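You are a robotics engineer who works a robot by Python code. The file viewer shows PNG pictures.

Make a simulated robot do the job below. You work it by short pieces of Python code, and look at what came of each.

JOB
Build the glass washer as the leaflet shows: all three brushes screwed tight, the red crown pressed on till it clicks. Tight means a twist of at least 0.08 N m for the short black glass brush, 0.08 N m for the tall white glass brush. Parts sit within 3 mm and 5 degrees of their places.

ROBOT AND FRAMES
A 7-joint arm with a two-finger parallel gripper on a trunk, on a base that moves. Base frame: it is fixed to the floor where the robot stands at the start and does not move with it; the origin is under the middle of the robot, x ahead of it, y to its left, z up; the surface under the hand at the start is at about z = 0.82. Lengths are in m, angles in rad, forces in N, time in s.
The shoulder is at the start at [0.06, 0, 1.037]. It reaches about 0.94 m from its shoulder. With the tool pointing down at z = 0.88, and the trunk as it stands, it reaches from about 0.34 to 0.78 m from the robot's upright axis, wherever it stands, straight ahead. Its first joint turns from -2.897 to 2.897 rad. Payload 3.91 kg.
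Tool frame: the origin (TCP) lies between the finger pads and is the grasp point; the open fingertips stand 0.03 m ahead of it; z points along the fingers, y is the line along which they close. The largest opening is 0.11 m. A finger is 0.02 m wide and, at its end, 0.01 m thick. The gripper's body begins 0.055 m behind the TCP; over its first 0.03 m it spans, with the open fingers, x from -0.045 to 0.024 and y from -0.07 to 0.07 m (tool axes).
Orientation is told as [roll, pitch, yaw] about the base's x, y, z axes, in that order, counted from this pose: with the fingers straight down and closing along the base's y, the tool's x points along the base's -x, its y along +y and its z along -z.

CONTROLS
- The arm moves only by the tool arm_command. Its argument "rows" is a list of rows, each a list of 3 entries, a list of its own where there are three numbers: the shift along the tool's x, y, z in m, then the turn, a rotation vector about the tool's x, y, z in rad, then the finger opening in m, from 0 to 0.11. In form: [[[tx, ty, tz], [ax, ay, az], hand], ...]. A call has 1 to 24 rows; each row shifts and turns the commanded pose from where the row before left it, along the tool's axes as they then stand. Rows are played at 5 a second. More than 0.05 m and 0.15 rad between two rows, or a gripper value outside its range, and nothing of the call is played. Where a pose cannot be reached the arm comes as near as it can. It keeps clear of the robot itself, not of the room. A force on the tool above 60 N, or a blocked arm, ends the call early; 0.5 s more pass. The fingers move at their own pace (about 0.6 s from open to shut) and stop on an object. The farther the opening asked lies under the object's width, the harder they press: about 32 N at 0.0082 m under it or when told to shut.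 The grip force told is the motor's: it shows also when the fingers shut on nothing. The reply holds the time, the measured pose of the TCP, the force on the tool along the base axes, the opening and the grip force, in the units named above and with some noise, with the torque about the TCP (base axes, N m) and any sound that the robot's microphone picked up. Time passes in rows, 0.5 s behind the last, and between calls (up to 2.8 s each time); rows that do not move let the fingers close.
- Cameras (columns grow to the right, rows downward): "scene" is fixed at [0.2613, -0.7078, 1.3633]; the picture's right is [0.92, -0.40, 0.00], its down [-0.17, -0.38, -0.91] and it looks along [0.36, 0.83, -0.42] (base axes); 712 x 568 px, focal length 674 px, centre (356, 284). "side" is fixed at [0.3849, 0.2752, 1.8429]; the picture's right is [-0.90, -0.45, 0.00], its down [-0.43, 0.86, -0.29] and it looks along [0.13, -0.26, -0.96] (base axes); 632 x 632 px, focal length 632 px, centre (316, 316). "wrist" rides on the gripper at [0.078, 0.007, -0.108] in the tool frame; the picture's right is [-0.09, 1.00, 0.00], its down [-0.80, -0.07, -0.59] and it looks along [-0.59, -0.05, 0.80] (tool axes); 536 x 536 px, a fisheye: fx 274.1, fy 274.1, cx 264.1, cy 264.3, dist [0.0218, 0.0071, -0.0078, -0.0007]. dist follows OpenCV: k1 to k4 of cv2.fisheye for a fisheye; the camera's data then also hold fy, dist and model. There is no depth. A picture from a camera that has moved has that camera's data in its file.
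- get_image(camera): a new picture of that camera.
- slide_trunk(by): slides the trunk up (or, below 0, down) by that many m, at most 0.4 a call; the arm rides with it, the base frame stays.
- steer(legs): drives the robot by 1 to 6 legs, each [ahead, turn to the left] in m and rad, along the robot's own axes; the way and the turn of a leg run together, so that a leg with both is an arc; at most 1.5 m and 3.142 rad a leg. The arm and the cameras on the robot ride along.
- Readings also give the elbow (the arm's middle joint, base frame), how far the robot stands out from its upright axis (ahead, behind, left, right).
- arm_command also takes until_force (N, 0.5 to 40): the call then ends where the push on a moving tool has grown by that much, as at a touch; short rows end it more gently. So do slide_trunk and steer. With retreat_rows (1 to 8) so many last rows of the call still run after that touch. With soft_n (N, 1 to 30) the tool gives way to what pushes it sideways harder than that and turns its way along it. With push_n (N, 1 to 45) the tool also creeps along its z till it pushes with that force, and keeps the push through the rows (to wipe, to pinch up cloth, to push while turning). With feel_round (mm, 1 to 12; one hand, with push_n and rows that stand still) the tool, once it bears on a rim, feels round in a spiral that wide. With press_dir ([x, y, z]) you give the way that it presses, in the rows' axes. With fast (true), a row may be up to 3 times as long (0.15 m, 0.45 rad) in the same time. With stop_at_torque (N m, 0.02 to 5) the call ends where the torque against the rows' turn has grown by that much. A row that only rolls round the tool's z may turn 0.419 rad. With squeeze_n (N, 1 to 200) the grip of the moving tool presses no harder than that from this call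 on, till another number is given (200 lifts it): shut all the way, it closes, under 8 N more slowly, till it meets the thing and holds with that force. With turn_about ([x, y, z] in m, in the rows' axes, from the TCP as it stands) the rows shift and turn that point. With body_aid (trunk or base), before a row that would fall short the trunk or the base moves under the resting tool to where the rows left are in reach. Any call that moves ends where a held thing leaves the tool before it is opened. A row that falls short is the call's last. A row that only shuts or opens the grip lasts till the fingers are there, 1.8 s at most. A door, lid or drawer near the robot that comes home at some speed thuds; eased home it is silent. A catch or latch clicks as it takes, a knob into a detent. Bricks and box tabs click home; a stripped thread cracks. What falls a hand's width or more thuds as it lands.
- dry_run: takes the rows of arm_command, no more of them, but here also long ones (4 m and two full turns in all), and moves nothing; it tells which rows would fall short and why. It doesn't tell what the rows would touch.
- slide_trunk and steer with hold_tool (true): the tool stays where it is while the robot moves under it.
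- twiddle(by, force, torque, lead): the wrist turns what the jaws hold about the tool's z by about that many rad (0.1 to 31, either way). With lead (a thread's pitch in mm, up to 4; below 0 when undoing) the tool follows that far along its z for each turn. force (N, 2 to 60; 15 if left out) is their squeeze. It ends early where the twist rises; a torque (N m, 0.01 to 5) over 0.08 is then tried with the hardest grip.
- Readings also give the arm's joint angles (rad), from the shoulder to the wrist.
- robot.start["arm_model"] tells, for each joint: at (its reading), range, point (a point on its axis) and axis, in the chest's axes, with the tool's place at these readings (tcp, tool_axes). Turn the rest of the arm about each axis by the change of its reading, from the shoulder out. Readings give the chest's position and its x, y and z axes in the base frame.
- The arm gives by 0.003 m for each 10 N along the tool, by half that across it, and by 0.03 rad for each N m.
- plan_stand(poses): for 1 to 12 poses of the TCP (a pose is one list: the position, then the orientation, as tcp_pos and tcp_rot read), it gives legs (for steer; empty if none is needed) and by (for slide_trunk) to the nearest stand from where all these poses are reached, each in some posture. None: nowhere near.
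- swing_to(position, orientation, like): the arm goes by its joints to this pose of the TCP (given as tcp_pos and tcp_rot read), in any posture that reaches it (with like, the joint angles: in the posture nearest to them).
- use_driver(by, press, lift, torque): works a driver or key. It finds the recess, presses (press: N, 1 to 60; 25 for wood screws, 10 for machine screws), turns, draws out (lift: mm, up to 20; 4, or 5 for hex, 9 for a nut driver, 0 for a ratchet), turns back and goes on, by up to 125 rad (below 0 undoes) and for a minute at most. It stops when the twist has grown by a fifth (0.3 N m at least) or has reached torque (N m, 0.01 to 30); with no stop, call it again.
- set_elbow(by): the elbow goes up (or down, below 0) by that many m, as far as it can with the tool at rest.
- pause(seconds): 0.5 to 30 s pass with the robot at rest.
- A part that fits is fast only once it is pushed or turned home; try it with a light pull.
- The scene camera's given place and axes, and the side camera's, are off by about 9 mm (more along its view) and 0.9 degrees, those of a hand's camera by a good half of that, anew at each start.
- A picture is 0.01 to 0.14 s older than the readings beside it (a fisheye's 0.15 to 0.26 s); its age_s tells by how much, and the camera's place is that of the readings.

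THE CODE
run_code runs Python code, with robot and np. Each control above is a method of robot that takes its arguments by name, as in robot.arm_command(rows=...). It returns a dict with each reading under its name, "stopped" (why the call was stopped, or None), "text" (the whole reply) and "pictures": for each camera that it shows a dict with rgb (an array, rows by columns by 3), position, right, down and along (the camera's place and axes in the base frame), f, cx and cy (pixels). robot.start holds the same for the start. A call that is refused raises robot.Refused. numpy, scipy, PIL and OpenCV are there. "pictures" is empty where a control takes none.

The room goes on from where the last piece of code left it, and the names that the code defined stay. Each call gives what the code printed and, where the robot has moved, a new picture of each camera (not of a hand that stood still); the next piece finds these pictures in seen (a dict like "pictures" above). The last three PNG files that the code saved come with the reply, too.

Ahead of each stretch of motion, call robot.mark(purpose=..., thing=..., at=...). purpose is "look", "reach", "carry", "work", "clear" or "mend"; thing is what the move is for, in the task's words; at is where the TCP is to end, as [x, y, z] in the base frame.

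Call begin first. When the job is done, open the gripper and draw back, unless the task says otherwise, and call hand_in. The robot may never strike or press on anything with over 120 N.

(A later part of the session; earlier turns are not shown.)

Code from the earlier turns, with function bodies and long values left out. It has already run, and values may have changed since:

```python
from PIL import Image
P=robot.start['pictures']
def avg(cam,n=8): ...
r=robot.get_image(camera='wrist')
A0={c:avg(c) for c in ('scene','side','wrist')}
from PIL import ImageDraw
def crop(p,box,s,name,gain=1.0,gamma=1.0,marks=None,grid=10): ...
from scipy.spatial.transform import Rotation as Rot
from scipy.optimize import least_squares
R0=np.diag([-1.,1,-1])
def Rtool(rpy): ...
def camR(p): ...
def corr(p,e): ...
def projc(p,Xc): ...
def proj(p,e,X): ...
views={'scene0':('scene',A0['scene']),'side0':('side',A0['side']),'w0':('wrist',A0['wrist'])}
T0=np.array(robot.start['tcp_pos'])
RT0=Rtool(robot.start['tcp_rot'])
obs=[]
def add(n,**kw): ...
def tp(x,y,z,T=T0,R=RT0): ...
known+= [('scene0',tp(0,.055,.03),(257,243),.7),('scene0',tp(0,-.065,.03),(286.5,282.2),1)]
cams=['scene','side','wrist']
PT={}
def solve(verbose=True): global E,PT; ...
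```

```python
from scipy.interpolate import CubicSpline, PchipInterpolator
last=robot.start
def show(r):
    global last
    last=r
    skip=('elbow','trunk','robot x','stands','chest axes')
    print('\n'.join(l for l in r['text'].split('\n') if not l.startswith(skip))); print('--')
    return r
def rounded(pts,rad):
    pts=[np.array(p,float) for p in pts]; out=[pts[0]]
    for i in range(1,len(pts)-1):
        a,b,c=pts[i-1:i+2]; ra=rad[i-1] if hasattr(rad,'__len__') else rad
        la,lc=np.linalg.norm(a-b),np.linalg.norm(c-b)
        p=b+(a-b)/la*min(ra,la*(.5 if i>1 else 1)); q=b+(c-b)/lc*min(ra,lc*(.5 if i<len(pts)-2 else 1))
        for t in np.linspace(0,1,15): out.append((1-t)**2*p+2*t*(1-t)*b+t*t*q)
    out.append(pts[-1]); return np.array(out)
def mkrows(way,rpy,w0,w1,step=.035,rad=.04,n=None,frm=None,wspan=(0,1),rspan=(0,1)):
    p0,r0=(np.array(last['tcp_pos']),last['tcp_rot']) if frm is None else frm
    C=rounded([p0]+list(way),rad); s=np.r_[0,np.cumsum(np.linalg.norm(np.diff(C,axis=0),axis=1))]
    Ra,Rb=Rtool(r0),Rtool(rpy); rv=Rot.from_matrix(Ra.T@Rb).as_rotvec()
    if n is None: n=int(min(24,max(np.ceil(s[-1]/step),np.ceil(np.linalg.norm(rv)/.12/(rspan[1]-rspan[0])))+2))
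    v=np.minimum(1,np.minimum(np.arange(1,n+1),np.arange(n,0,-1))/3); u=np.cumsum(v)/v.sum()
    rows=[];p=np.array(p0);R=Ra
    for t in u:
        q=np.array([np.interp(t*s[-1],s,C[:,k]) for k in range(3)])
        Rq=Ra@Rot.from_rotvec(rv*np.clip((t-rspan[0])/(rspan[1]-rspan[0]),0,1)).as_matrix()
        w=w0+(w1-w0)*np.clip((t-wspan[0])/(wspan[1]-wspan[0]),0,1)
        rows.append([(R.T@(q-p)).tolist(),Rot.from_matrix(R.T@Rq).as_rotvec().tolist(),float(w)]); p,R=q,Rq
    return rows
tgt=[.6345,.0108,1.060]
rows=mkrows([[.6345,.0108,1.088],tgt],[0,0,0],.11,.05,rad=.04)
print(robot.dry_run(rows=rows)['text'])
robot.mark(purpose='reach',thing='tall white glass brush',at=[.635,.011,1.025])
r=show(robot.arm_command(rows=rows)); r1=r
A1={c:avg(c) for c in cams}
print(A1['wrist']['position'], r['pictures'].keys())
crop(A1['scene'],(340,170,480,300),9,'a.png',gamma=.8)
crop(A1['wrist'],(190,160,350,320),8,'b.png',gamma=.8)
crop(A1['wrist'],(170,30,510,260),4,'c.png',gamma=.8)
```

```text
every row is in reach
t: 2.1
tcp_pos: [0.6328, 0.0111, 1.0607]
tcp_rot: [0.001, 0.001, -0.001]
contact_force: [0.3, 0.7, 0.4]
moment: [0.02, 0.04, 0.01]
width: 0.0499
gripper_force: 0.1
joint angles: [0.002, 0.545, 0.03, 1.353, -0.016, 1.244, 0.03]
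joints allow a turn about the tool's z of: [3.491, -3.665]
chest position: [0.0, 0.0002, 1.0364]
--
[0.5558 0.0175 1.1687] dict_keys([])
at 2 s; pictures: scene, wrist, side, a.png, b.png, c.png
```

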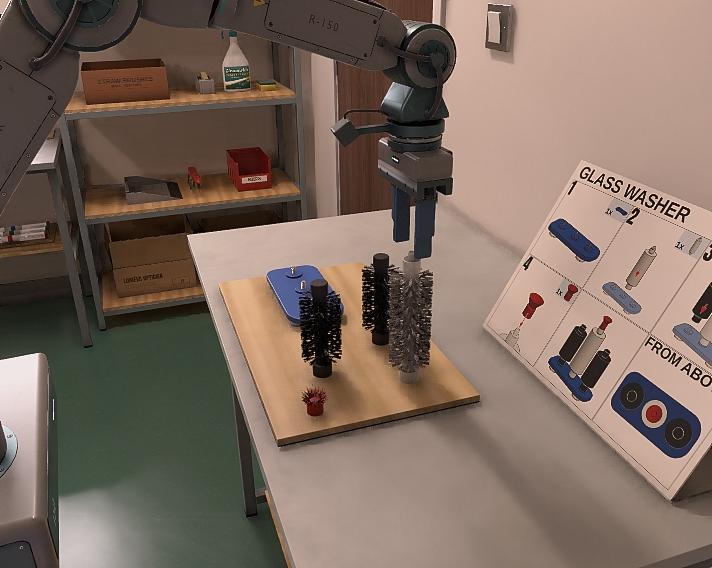

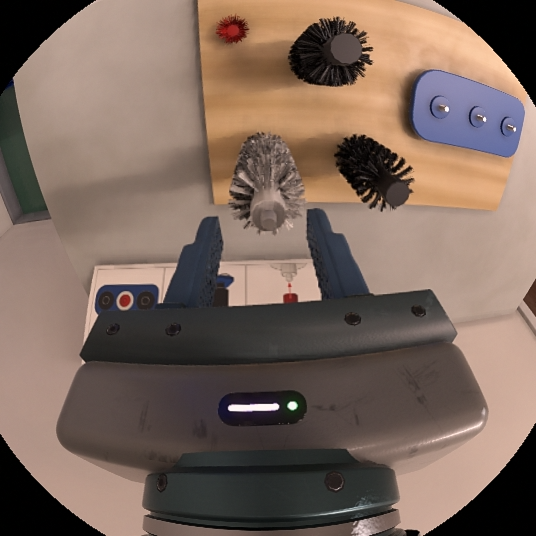

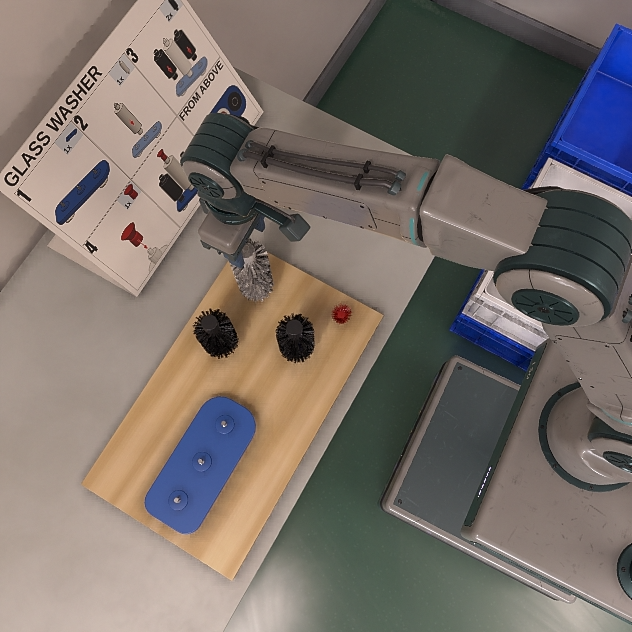

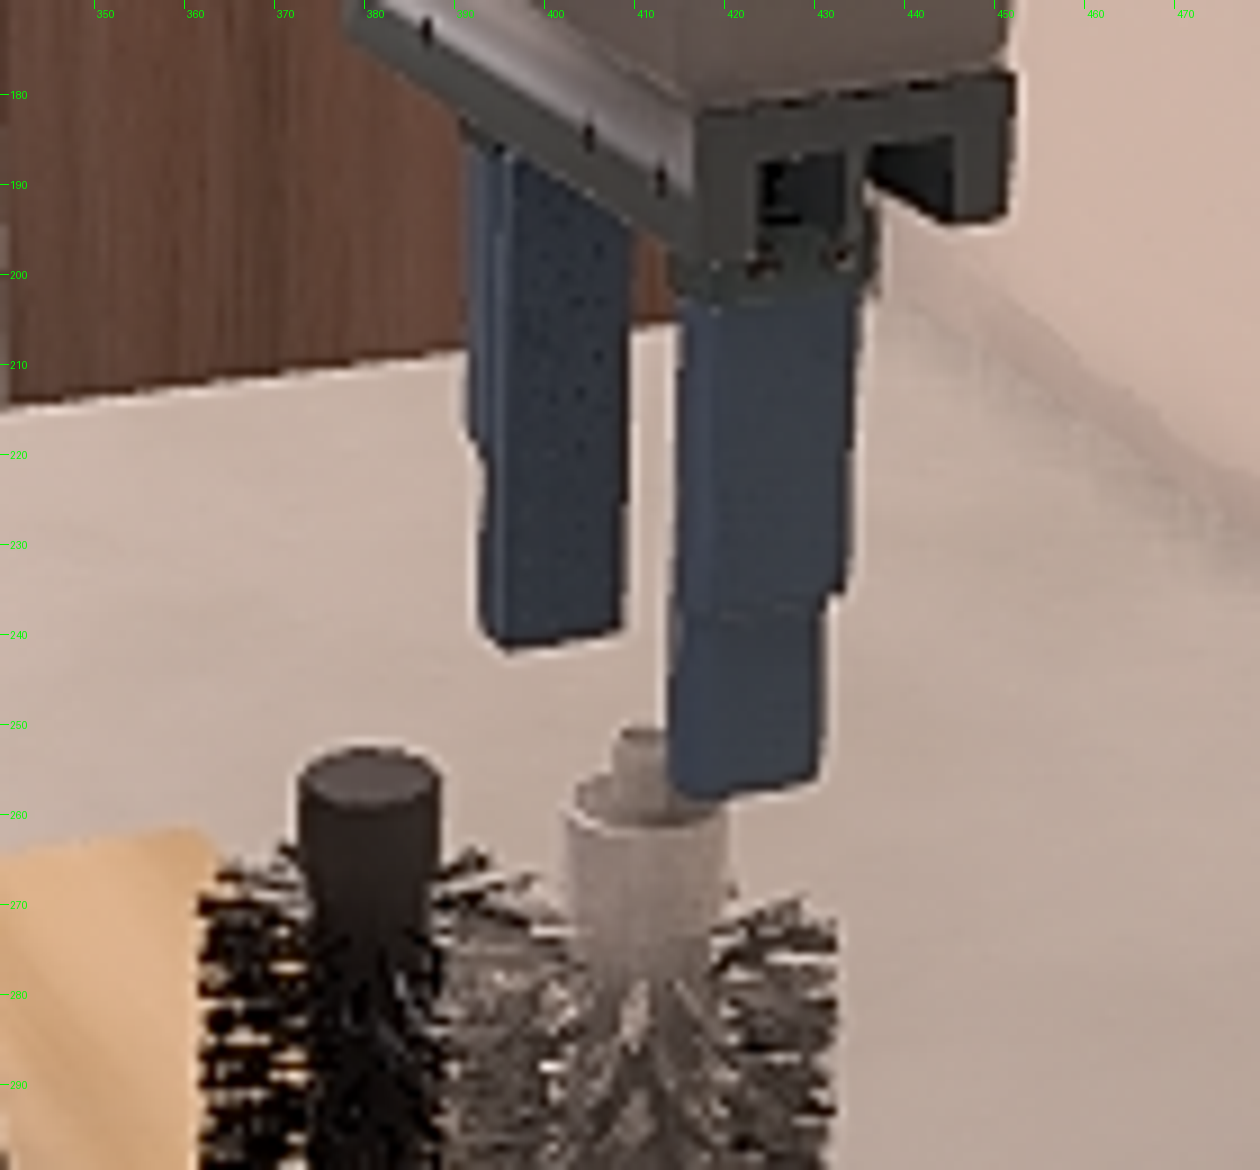

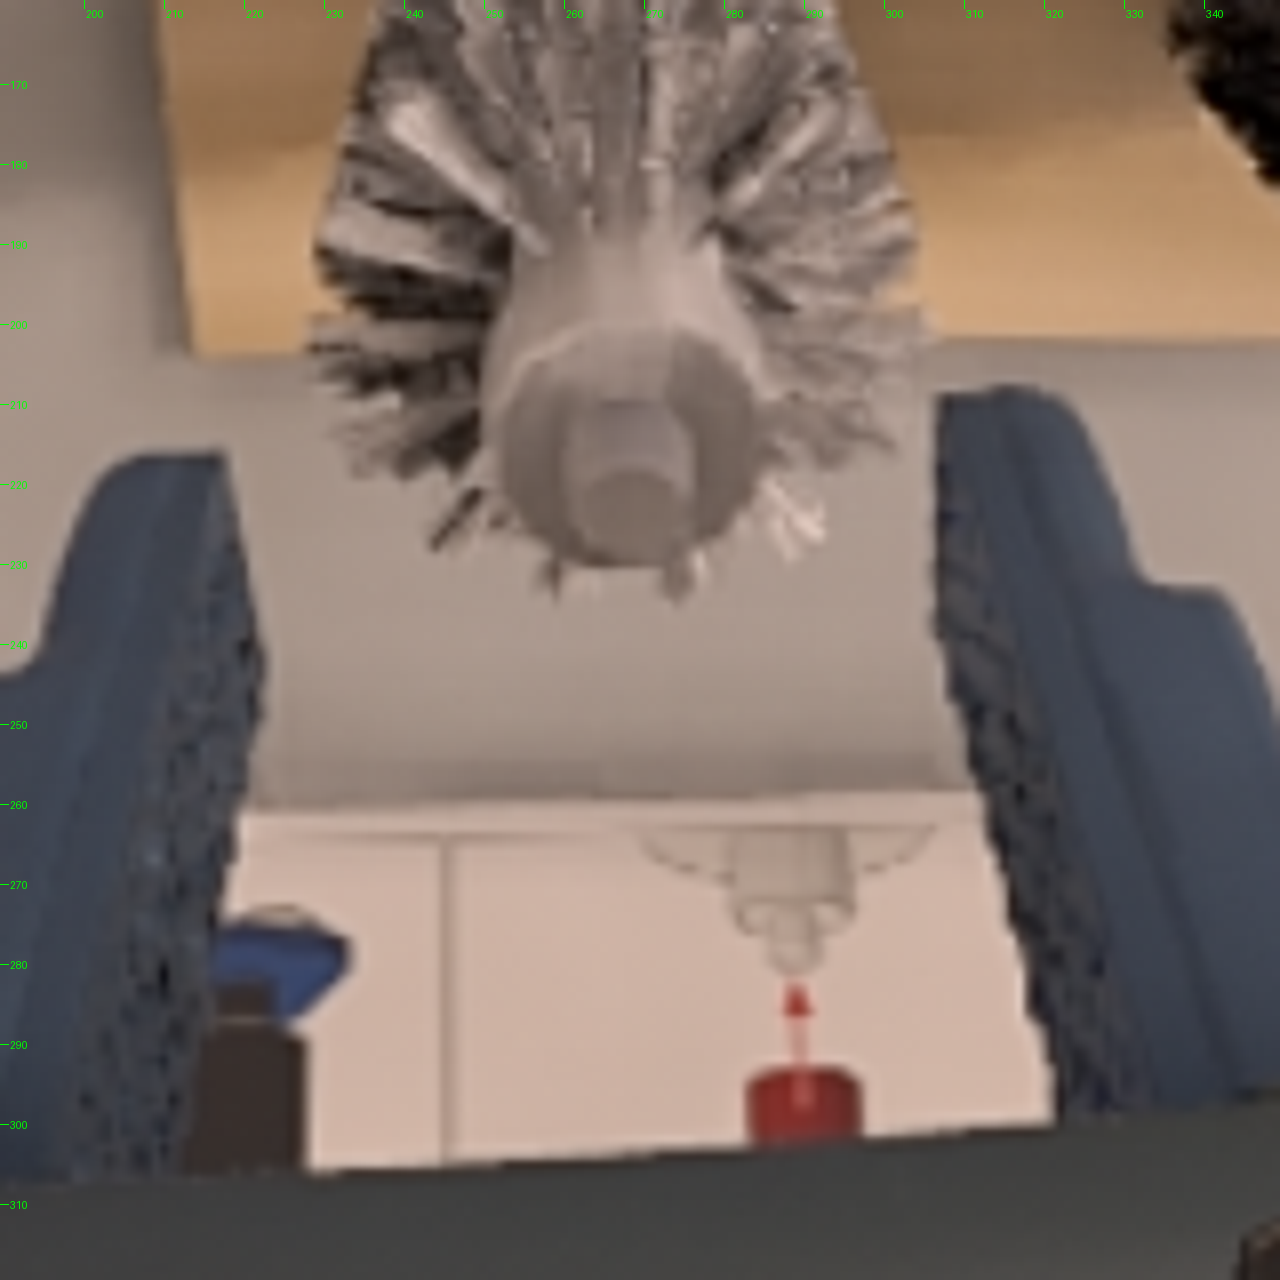

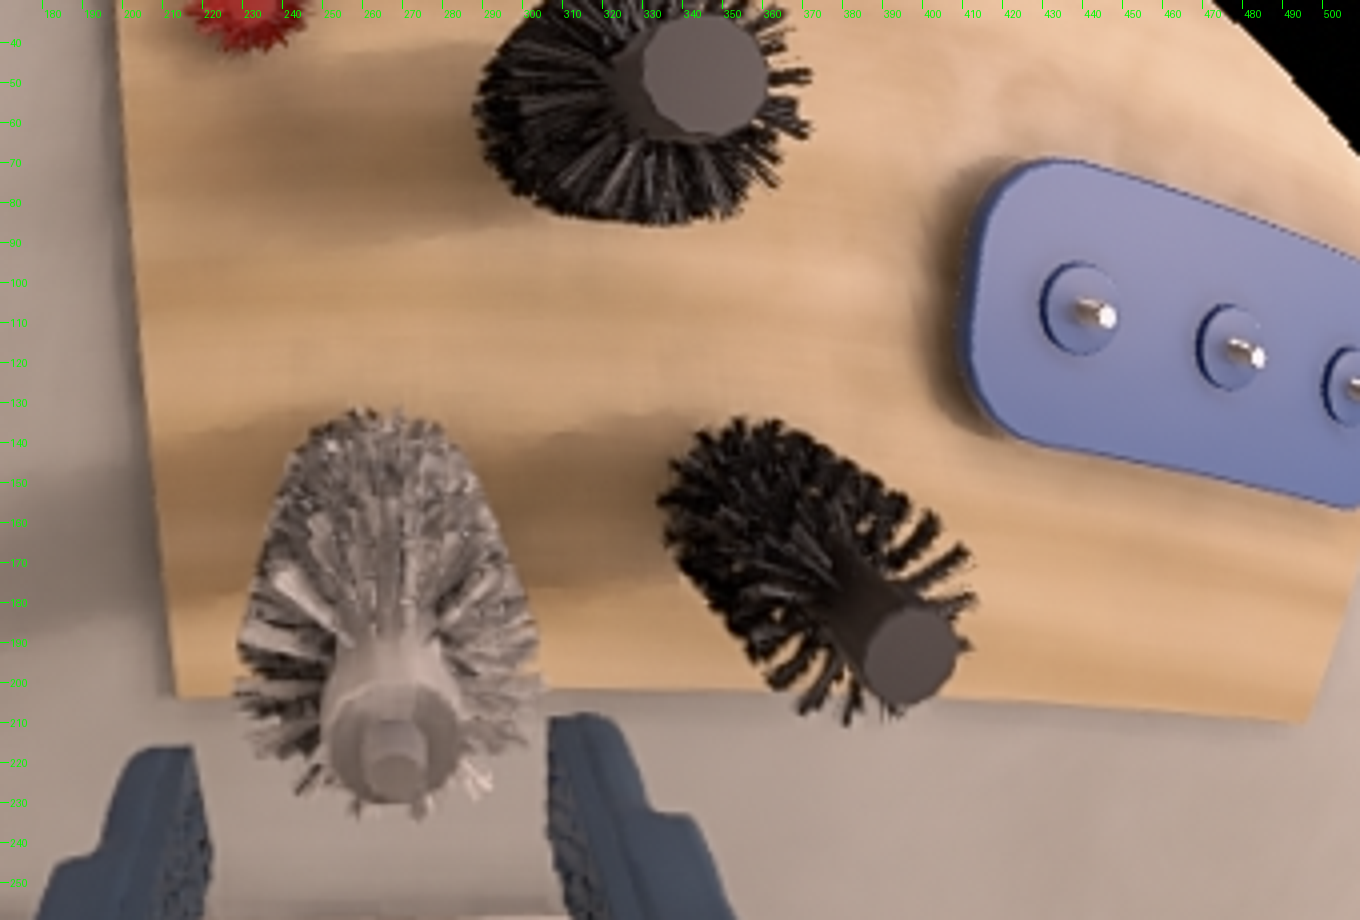

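```python
for p in (P['wrist'],A1['wrist'],seen['wrist'],robot.get_image(camera='wrist')['pictures']['wrist']):
    print(p['position'],p['right'],p['along'])
def px(box,s,X,Y): return (box[0]+X/s-.5,box[1]+Y/s-.5)
crop(A1['wrist'],(410,70,530,160),10,'a.png',gamma=.8)
crop(A1['scene'],(255,255,355,330),12,'b.png',gamma=.8)
crop(A1['wrist'],(205,0,385,90),8,'c.png',gamma=.7)
am=robot.start['arm_model']
def fk(r):
    q=np.array(r['joint angles']); T=np.array(am['tcp']); R=np.array(am['tool_axes']).T
    for i in range(6,-1,-1):
        a=np.array(am['axis'][i]); Q=Rot.from_rotvec(a/np.linalg.norm(a)*(q[i]-am['at'][i])).as_matrix(); o=np.array(am['point'][i])
        T=o+Q@(T-o); R=Q@R
    return np.array(r['chest position'])+np.array(r['chest axes']).T@T
print(fk(robot.start),fk(r1))
```

```text
[ 0.3638 -0.0087  1.1962] [ 0.0881  0.9961 -0.0009] [ 0.5919 -0.053  -0.8043]
[0.5558 0.0175 1.1687] [0.0895 0.996  0.0006] [ 0.5919 -0.0527 -0.8043]
[0.5558 0.0175 1.1687] [0.0895 0.996  0.0006] [ 0.5919 -0.0527 -0.8043]
[0.5558 0.0175 1.1687] [0.0895 0.996  0.0006] [ 0.5919 -0.0527 -0.8043]
[ 0.4413 -0.0174  1.0872] [0.6327 0.0102 1.0602]
at 2 s; pictures: a.png, b.png, c.png
```

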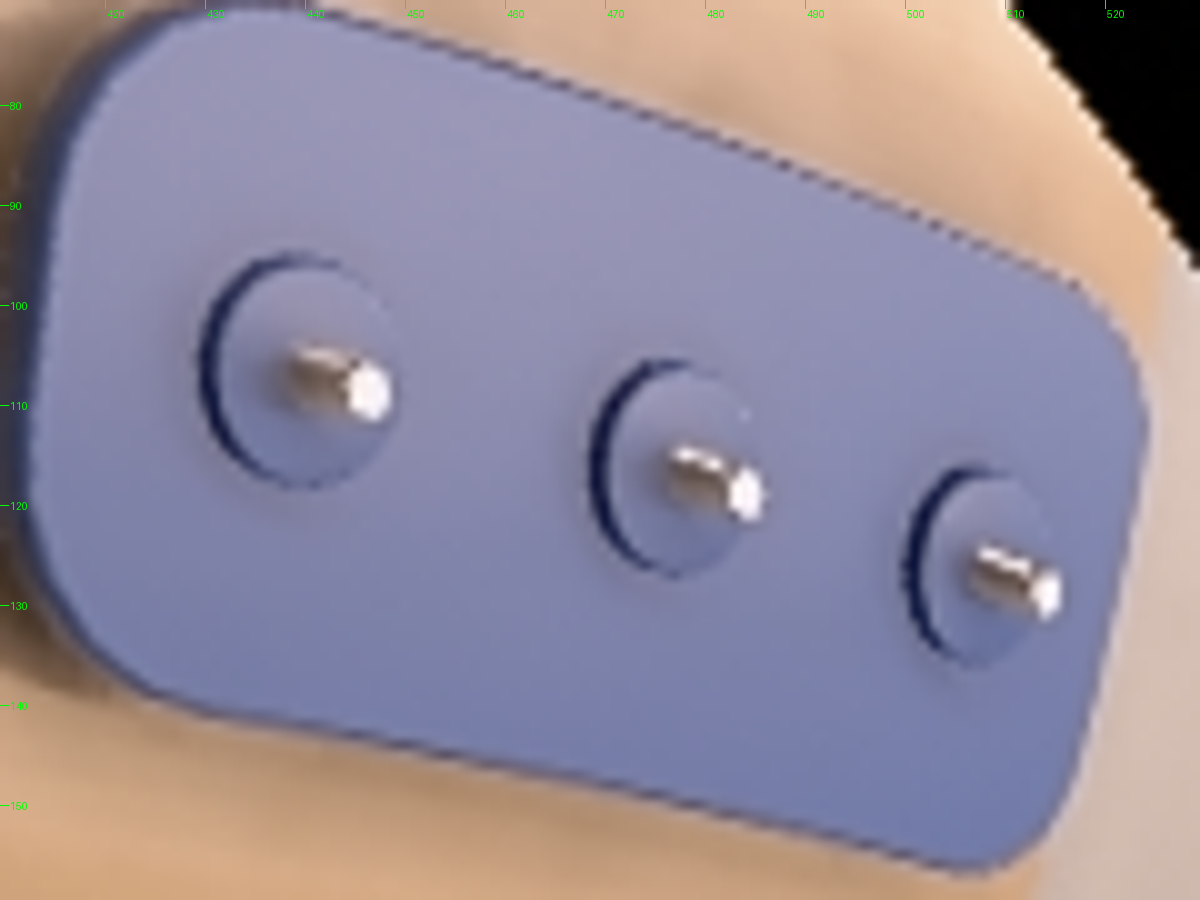

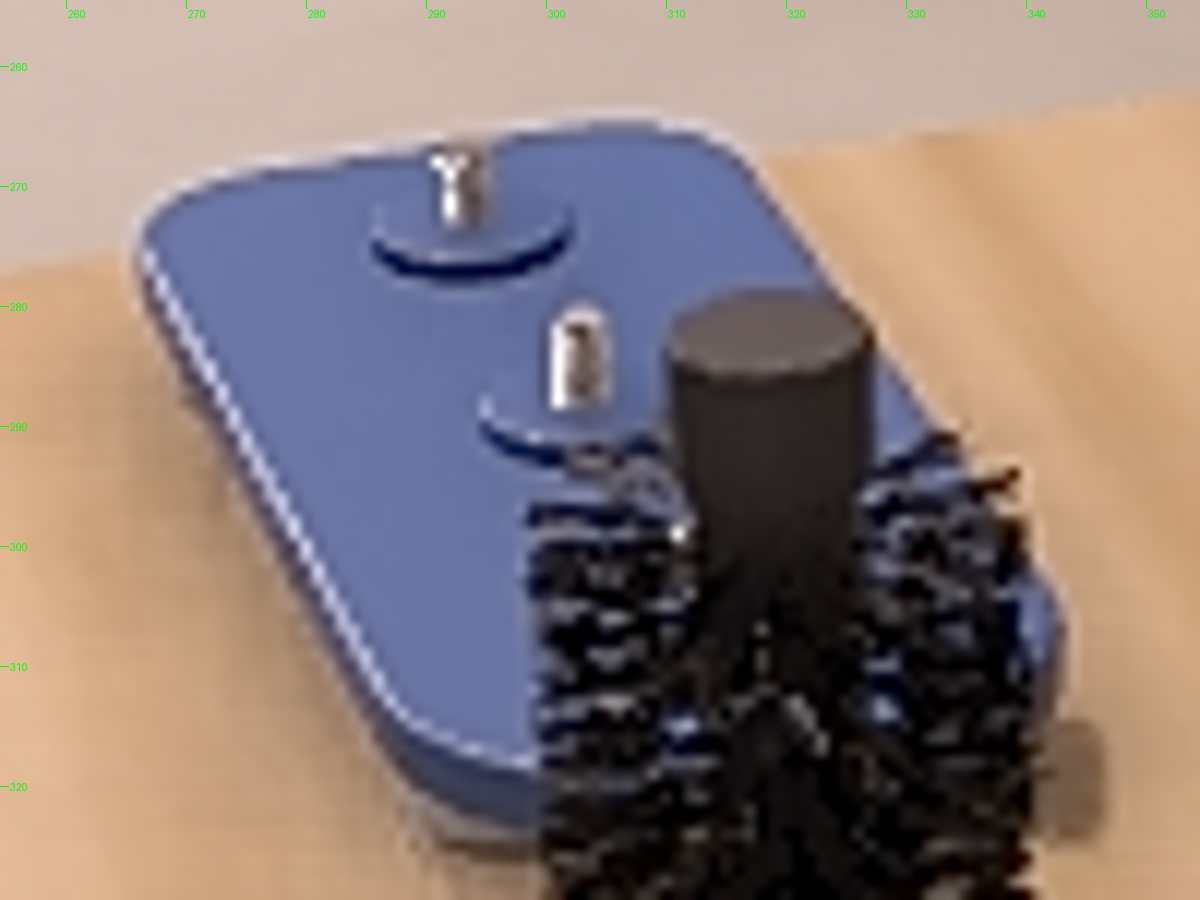

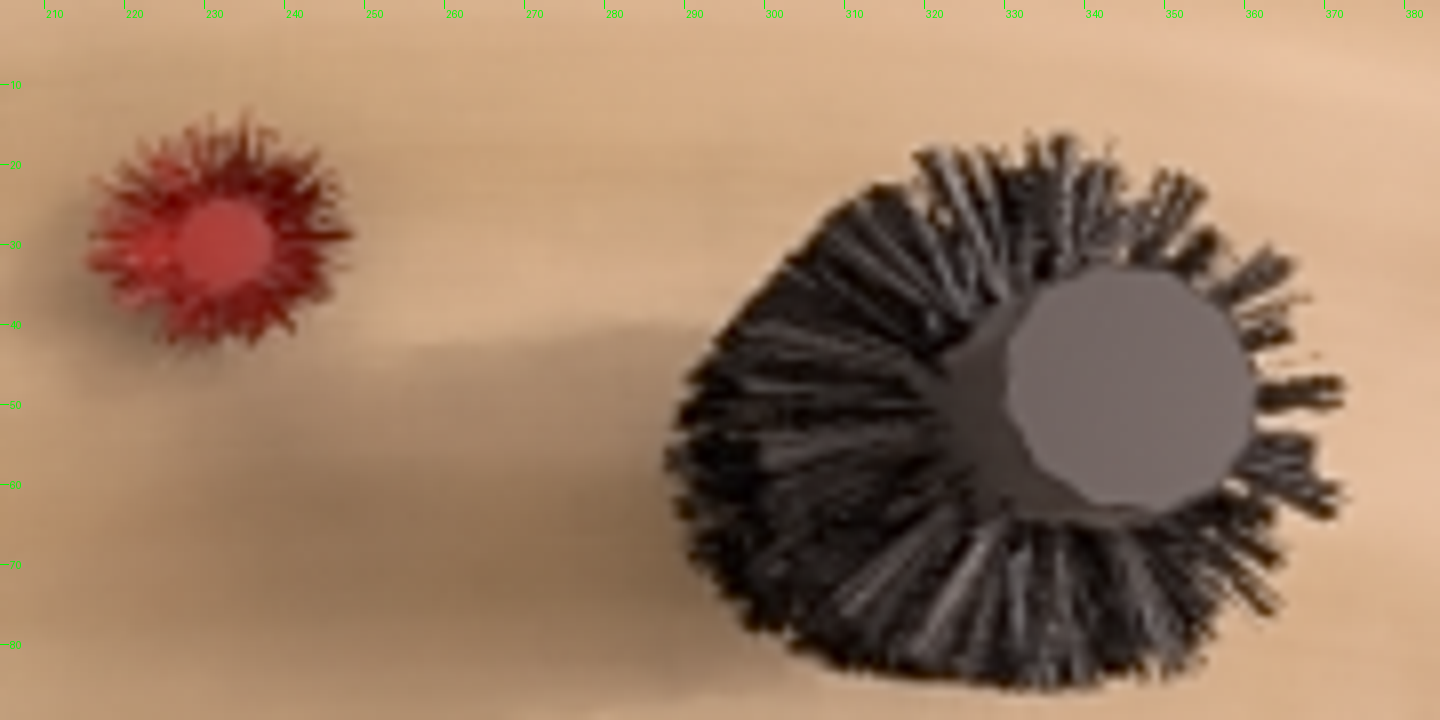

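```python
CO=np.array([.078,.007,-.108])
RC=Rot.from_matrix([RT0.T@camR(P['wrist']),Rtool(r1['tcp_rot']).T@camR(A1['wrist'])]).mean().as_matrix()
def tcp_from(p):
    R=camR(p)@RC.T; return np.array(p['position'])-R@CO,R
def rpy_of(R): return Rot.from_matrix(R@R0.T).as_euler('xyz')
def now():
    T,R=tcp_from(robot.get_image(camera='wrist')['pictures']['wrist']); return T,rpy_of(R)
views['w1']=('wrist',A1['wrist'])
b=(410,70)
add('S1',w1=px(b,10,369,391)); add('S2',w1=px(b,10,746,494)); add('S3',w1=px(b,10,1047,593))
add('D1',w1=px(b,10,309,373)); add('D2',w1=px(b,10,683,470)); add('D3',w1=px(b,10,986,568))
b=(255,255)
add('S3',scene0=px(b,12,459,158)); add('D3',scene0=px(b,12,468,220))
b=(205,0)
add('K',w1=px(b,8,224,244)); add('B1',w1=px(b,8,1132,386))
b=(170,30)
add('B2',w1=px(b,4,911,657)); add('C3',w1=px(b,4,1306,723))
b=(190,160)
add('C2',w1=px(b,8,192,359)); add('W',w1=px(b,8,627,447)); add('Wp',w1=px(b,8,635,517))
Ta,Ra=tcp_from(A0['wrist']); Tb,Rb=tcp_from(A1['wrist']); print(Ta,Tb,rpy_of(Rb))
known=[('w0',tp(.01,-.055,.03,Ta,Ra),(169.5,221),1),('w0',tp(-.01,-.055,.03,Ta,Ra),(177.3,247.5),1),('w0',tp(.01,.055,.03,Ta,Ra),(355.8,206.5),1),('w0',tp(-.01,.055,.03,Ta,Ra),(353.3,234.5),1),
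('scene0',tp(0,.055,.03,Ta,Ra),(257,243),.5),('scene0',tp(0,-.065,.03,Ta,Ra),(286.5,282.2),1),
('w1',tp(.01,-.025,.03,Tb,Rb),px(b,8,226,452),1),('w1',tp(-.01,-.025,.03,Tb,Rb),px(b,8,267,680),1.5),('w1',tp(.01,.025,.03,Tb,Rb),px(b,8,936,393),1),('w1',tp(-.01,.025,.03,Tb,Rb),px(b,8,932,625),1.5),
('scene0',tp(0,.025,.03,Tb,Rb),px((340,170),9,565,641),.5),('scene0',tp(0,-.035,.03,Tb,Rb),px((340,170),9,762,791),1)]
solve()
```

```text
[ 0.4417 -0.0158  1.0881] [0.6337 0.0104 1.0606] [ 0.0007  0.0009 -0.0017]
cost 105.88981286354552 110
scene [ 0.001  -0.0008  0.0069 -0.0159 -0.0177  0.0057]
side [-0.0021 -0.0008 -0.0103 -0.0083 -0.0077  0.0024]
wrist [-0.0021 -0.     -0.0037 -0.0195  0.0157  0.0054]
B1 [0.5297 0.0758 0.9723] [0.4 0.4 0.6]
B1f [0.5296 0.0758 0.8285] [0.4 0.4 0.8]
B2 [0.6431 0.1238 0.9723] [0.5 0.5 0.6]
B2f [0.6432 0.1238 0.8286] [0.5 0.5 0.8]
C1 [ 0.4272 -0.0427  0.8285] [0.5 0.6 0.8]
C2 [ 0.7067 -0.0613  0.8285] [0.7 0.6 0.8]
C3 [0.7367 0.4196 0.8285] [0.9 1.1 0.8]
C4 [0.4568 0.4367 0.8285] [0.9 1.2 0.8]
D1 [0.5748 0.2377 0.853 ] [0.6 0.6 0.8]
D2 [0.5789 0.3041 0.853 ] [0.7 0.7 0.8]
D3 [0.583  0.3703 0.853 ] [0.7 0.9 0.8]
K [ 0.4892 -0.0068  0.8473] [0.5 0.5 0.8]
Kf [ 0.4892 -0.0068  0.8285] [0.5 0.5 0.8]
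S1 [0.5749 0.2378 0.8653] [0.6 0.6 0.8]
S2 [0.5789 0.304  0.8653] [0.6 0.7 0.8]
S3 [0.583  0.3703 0.8653] [0.7 0.9 0.8]
W [0.6366 0.0138 1.0115] [0.4 0.3 0.6]
Wf [0.6366 0.0138 0.8285] [0.4 0.4 0.8]
Wp [0.6366 0.0139 1.0229] [0.4 0.3 0.6]
res ('S3', 'w0') [ 0.71 -0.03]
res ('S3', 'scene0') [ 0.53 -0.88]
w0 [ 0.58 -0.2 ]
w0 [0.98 0.65]
w0 [-0.68 -0.8 ]
w0 [-1.12  0.08]
scene0 [ 0.3  -0.39]
scene0 [ 0.73 -0.62]
w1 [ 0.7 -0.6]
w1 [ 1.13 -0.5 ]
w1 [-1.53 -0.32]
w1 [-0.93  0.04]
scene0 [-0.23 -0.47]
scene0 [-0.75 -0.63]
at 2 s; pictures: none, as the robot has not moved
```

```python
rows=mkrows([[.6365,.0138,1.045],[.6365,.0138,1.0245]],[0,0,0],.05,.034,rad=.01,n=4,frm=now())
r=show(robot.arm_command(rows=rows)); r2=r
A2={c:avg(c,5) for c in cams}; print(now(),fk(r))
def circ(c,rad,n=24): 
    t=np.linspace(0,2*np.pi,n,endpoint=False); return np.array(c)+rad*np.c_[np.cos(t),np.sin(t),0*t]
M=np.r_[circ(PT['W'],.0115),circ(PT['Wp'],.0045,12)]
crop(A2['scene'],(360,200,470,310),10,'a.png',gamma=.8)
crop(A2['wrist'],(200,180,330,310),9,'b.png',gamma=.8,marks=proj(A2['wrist'],E['wrist'],M))
```

```text
t: 3.3
tcp_pos: [0.6362, 0.0143, 1.0235]
tcp_rot: [0.001, 0.001, -0.003]
contact_force: [0.1, 0.1, -0.3]
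moment: [-0.03, -0.01, 0.02]
width: 0.0338
gripper_force: 0.0
joint angles: [-0.005, 0.581, 0.03, 1.4, -0.016, 1.162, 0.037]
joints allow a turn about the tool's z of: [3.665, -3.665]
chest position: [0.0002, 0.0002, 1.0364]
--
(array([0.6374, 0.0143, 1.0243]), array([ 0.0011,  0.0026, -0.0004])) [0.6359 0.0147 1.0235]
at 3 s; pictures: scene, wrist, side, a.png, b.png
```

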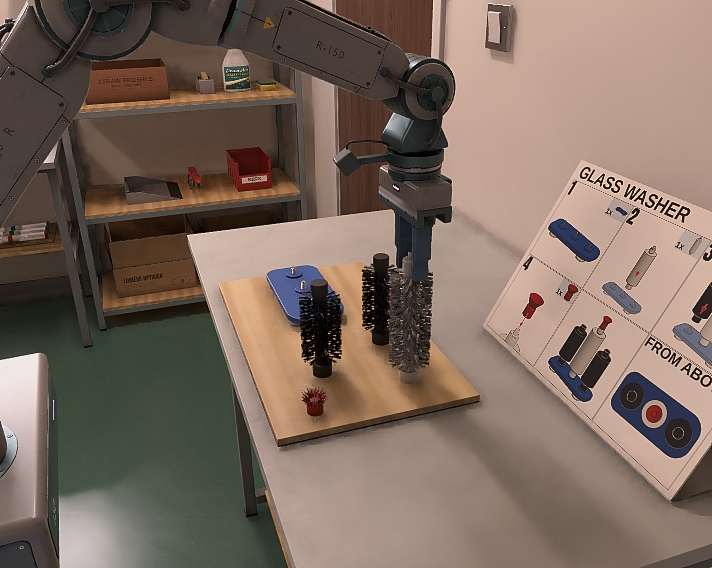

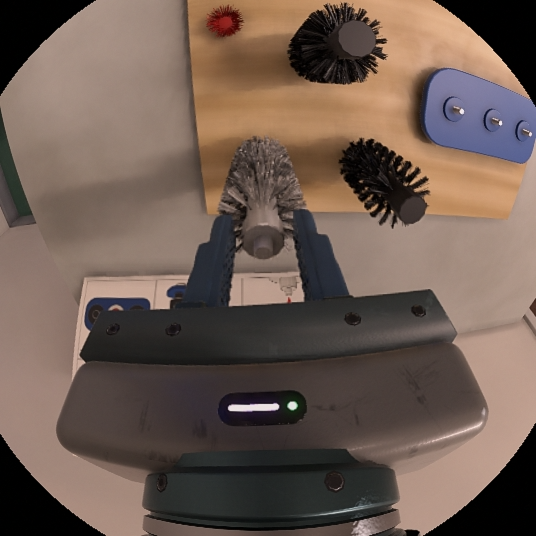

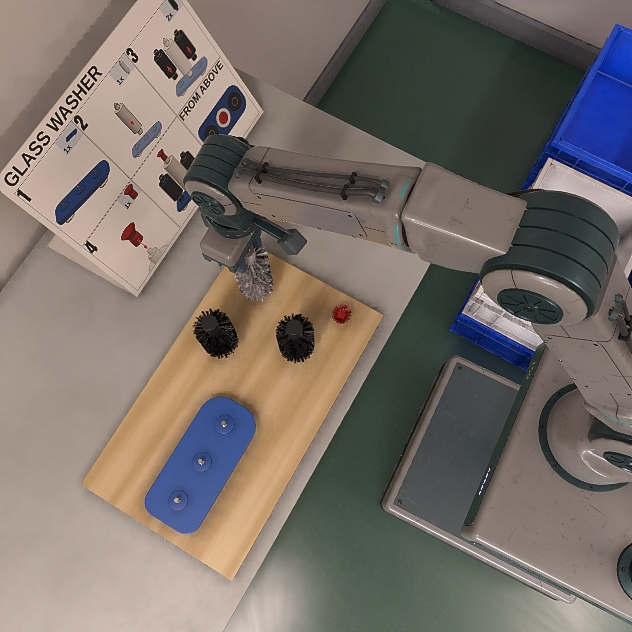

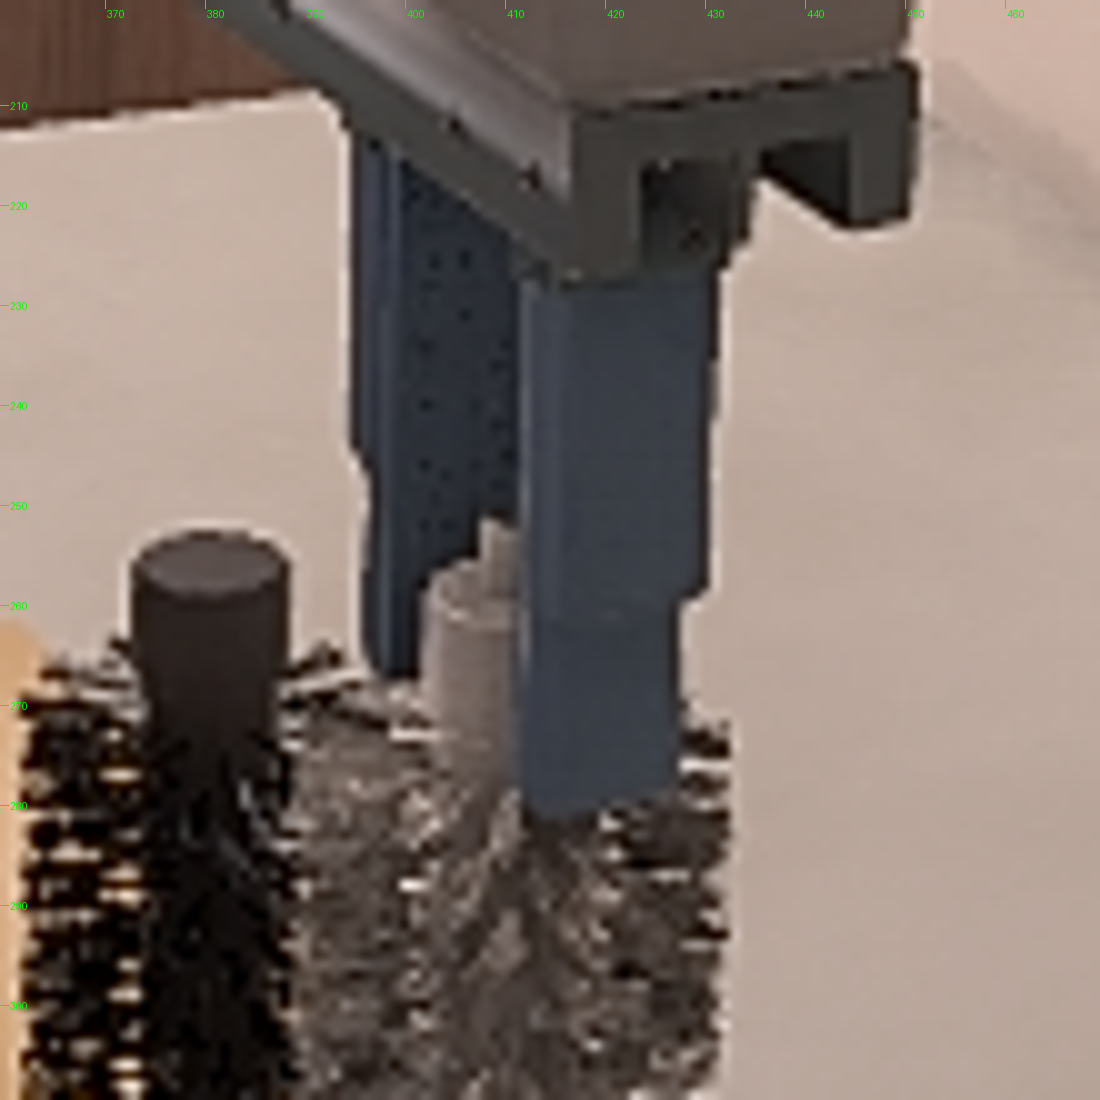

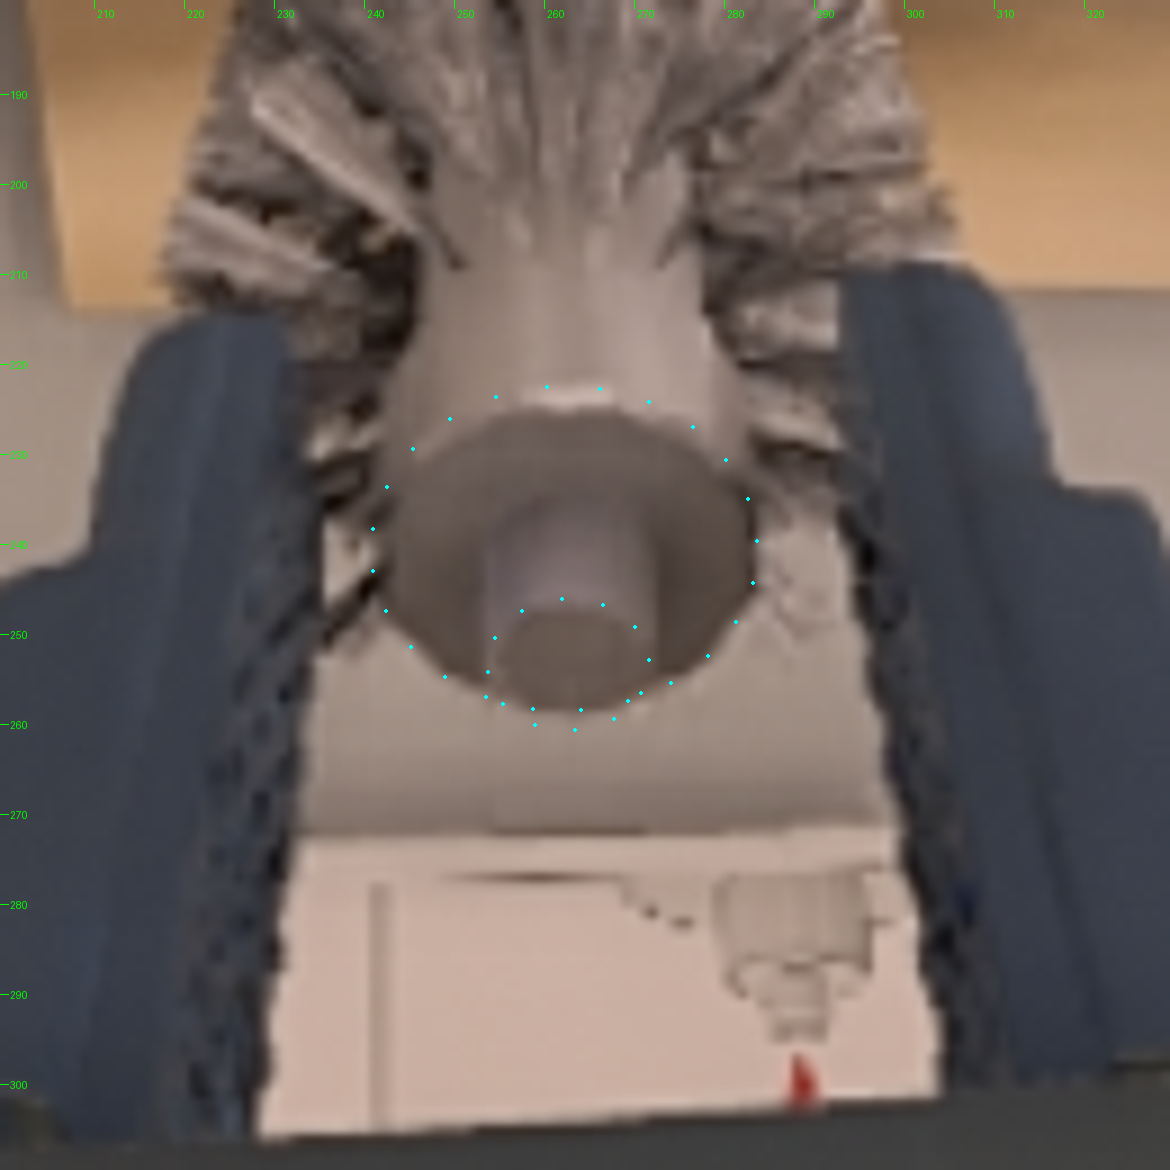

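```python
Z=[0,0,0]
r=show(robot.arm_command(rows=[[Z,Z,0.0]],squeeze_n=30))
A3={c:avg(c,5) for c in cams}; print(now(),fk(r))
def pair(ps,box,s,name,**k):
    ims=[crop(p,box,s,None,**k) for p in ps]
    o=Image.new('RGB',(sum(i.width for i in ims),ims[0].height)); x=0
    for i in ims: o.paste(i,(x,0)); x+=i.width
    o.save(name)
pair([A2['wrist'],A3['wrist']],(205,125,325,275),6,'a.png',gamma=.8)
pair([A2['scene'],A3['scene']],(370,230,450,395),7,'b.png',gamma=.8)
```

```text
t: 3.9
tcp_pos: [0.635, 0.013, 1.0257]
tcp_rot: [0.004, -0.001, -0.001]
contact_force: [0.9, 1.1, 0.3]
mean force: [-0.08, 0.16, 0.13]
moment: [0.08, 0.05, 0.03]
width: 0.0227
gripper_force: 32.1
joint angles: [-0.002, 0.579, 0.031, 1.401, -0.014, 1.161, 0.035]
joints allow a turn about the tool's z of: [3.665, -3.665]
chest position: [0.0001, 0.0002, 1.0364]
--
(array([0.6365, 0.0138, 1.0238]), array([0.0041, 0.0006, 0.0004])) [0.6357 0.0139 1.0243]
at 4 s; pictures: scene, wrist, side, a.png, b.png
```

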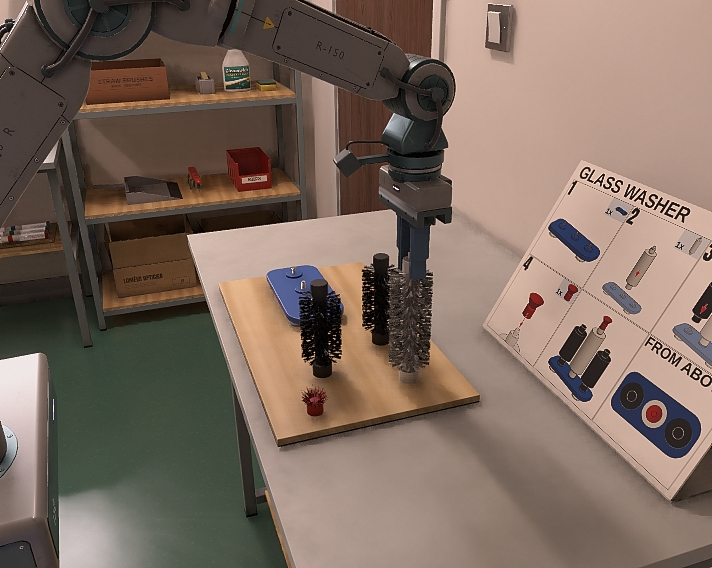

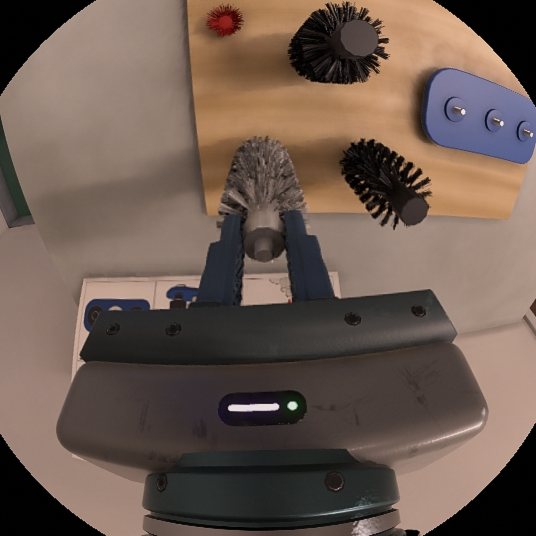

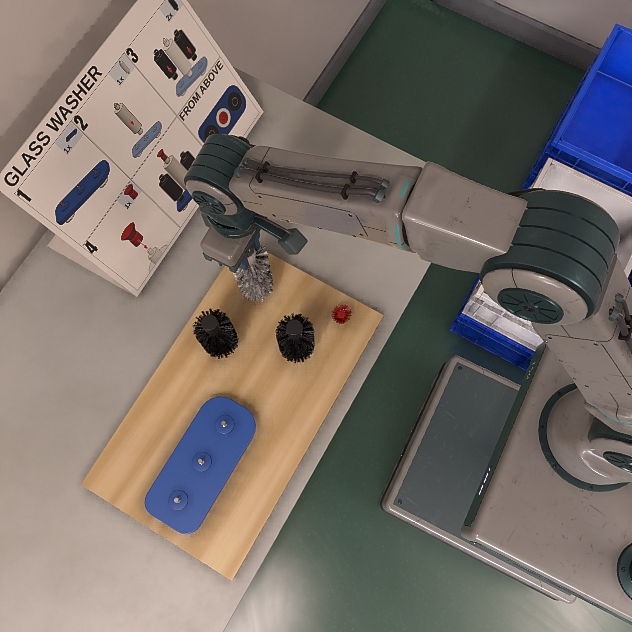

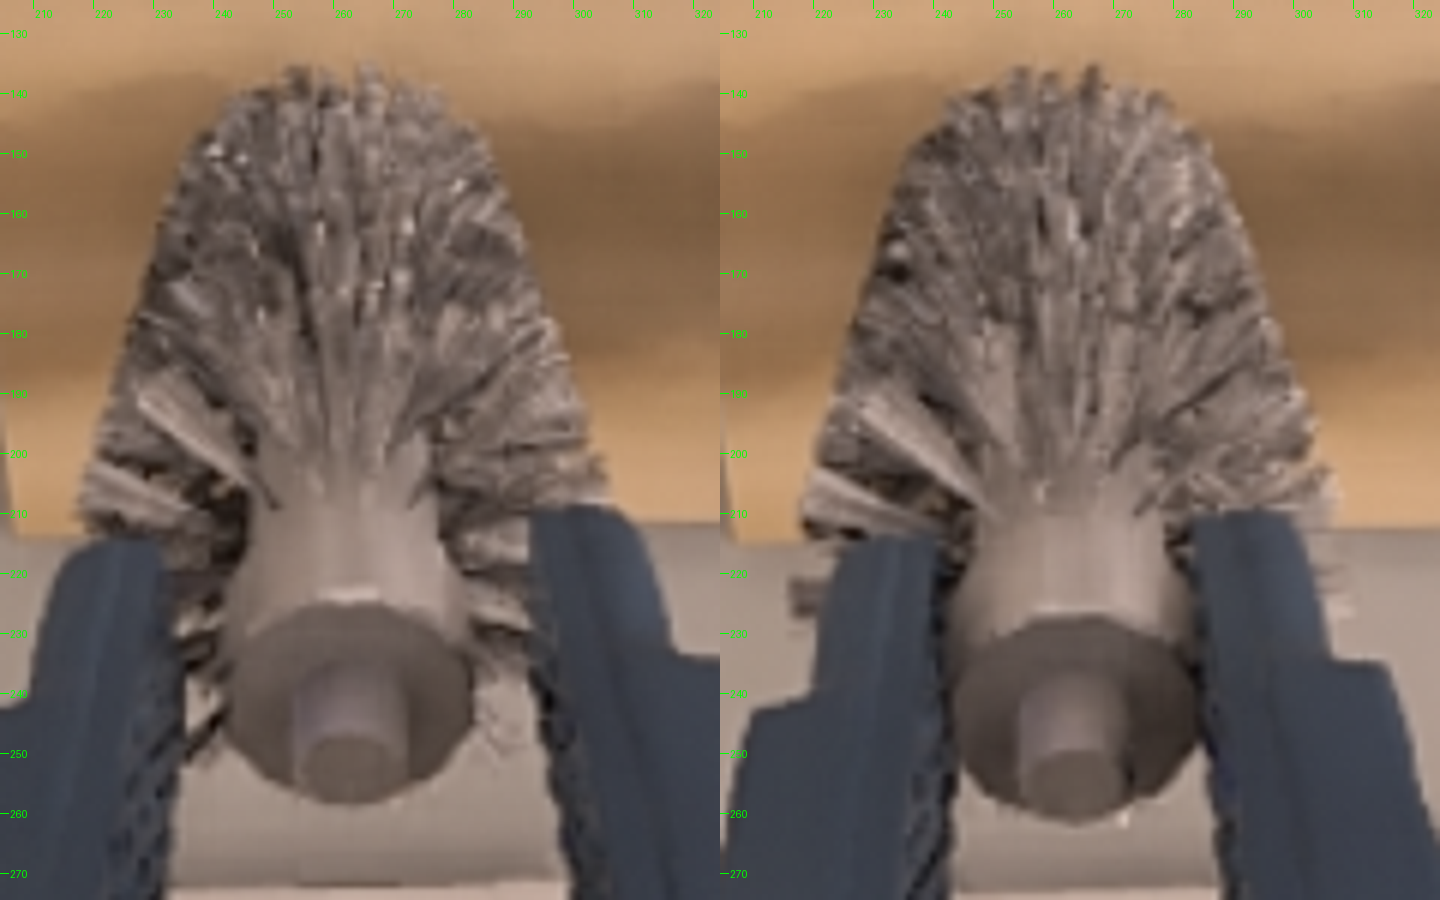

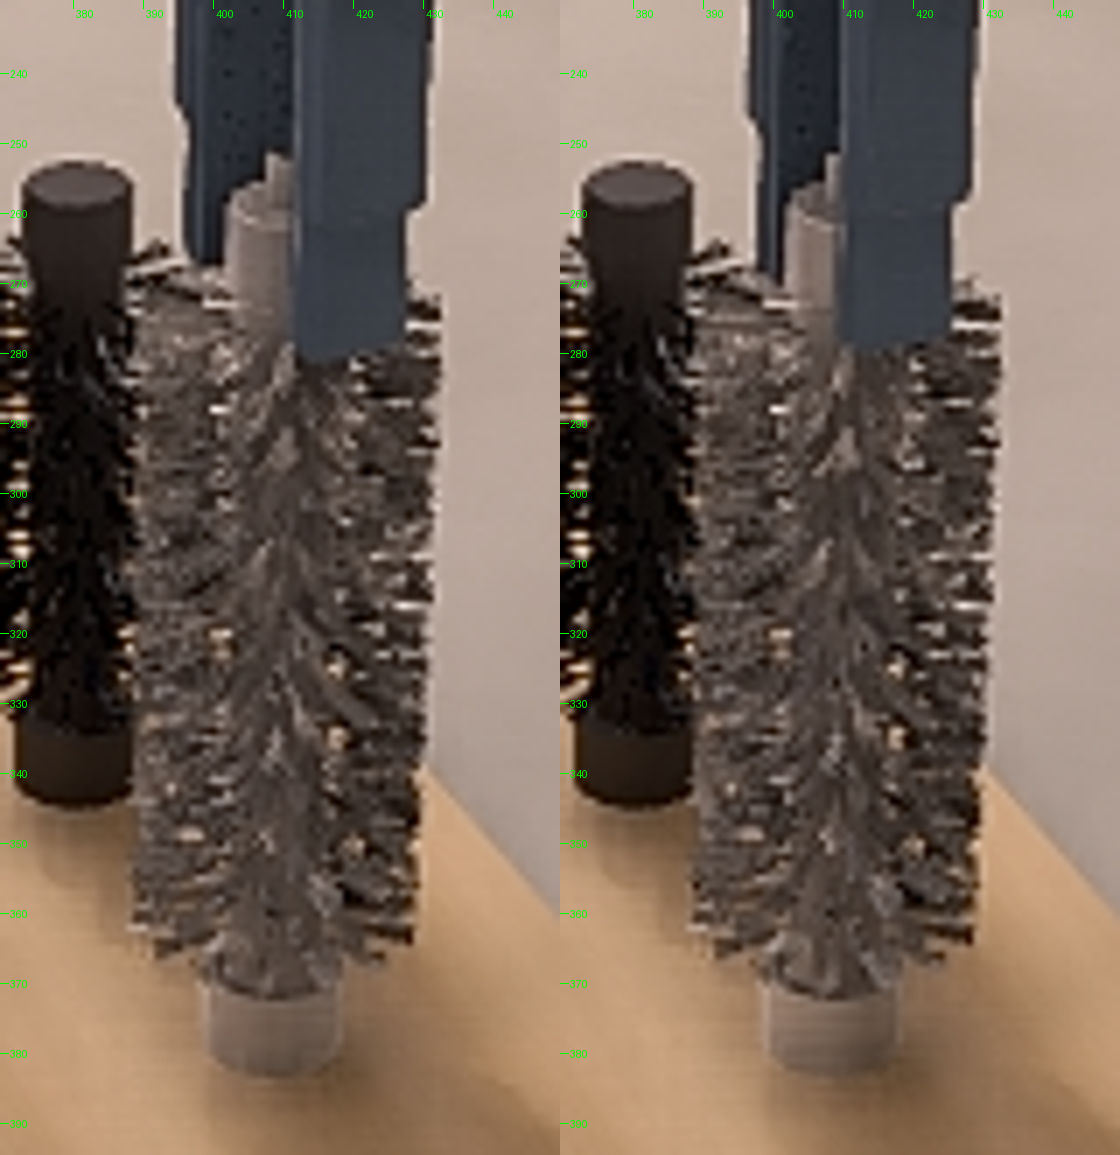

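```python
CMD=(np.array([.6365,.0138,1.0245]),[0,0,0])
tgt=np.array([.5789,.304,1.070])
rows=mkrows([[.6365,.0138,1.195],[.5789,.304,1.195],tgt],[0,0,0],0,0,rad=[.065,.085],frm=CMD)
print(len(rows),robot.dry_run(rows=rows)['text'])
robot.mark(purpose='carry',thing='tall white glass brush',at=[.579,.304,1.058])
r=show(robot.arm_command(rows=rows)); CMD=(tgt,[0,0,0])
A4={c:avg(c,8) for c in cams}; print(now(),fk(r))
pair([A3['wrist'],A4['wrist']],(185,105,345,275),5,'a.png',gamma=.8)
crop(A4['scene'],(265,235,345,305),14,'b.png',gamma=.8)
crop(A4['side'],(120,400,270,540),7,'c.png',gamma=.8)
```

```text
18 every row is in reach
t: 4.9
tcp_pos: [0.635, 0.0136, 1.1117]
tcp_rot: [0.002, -0.003, 0.001]
contact_force: [-0.1, 0.2, 0.1]
moment: [0.03, 0.02, 0.0]
width: 0.0
gripper_force: 25.0
joint angles: [-0.005, 0.529, 0.03, 1.232, -0.014, 1.379, 0.035]
joints allow a turn about the tool's z of: [3.316, -3.316]
chest position: [0.0, 0.0002, 1.0364]
stopped in row 4: the held thing left the tool; the commanded pose is now the measured one
--
(array([0.6361, 0.0161, 1.1119]), array([ 0.0027, -0.0007, -0.0017])) [0.6353 0.014  1.1115]
at 5 s; pictures: scene, wrist, side, a.png, b.png, c.png
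```

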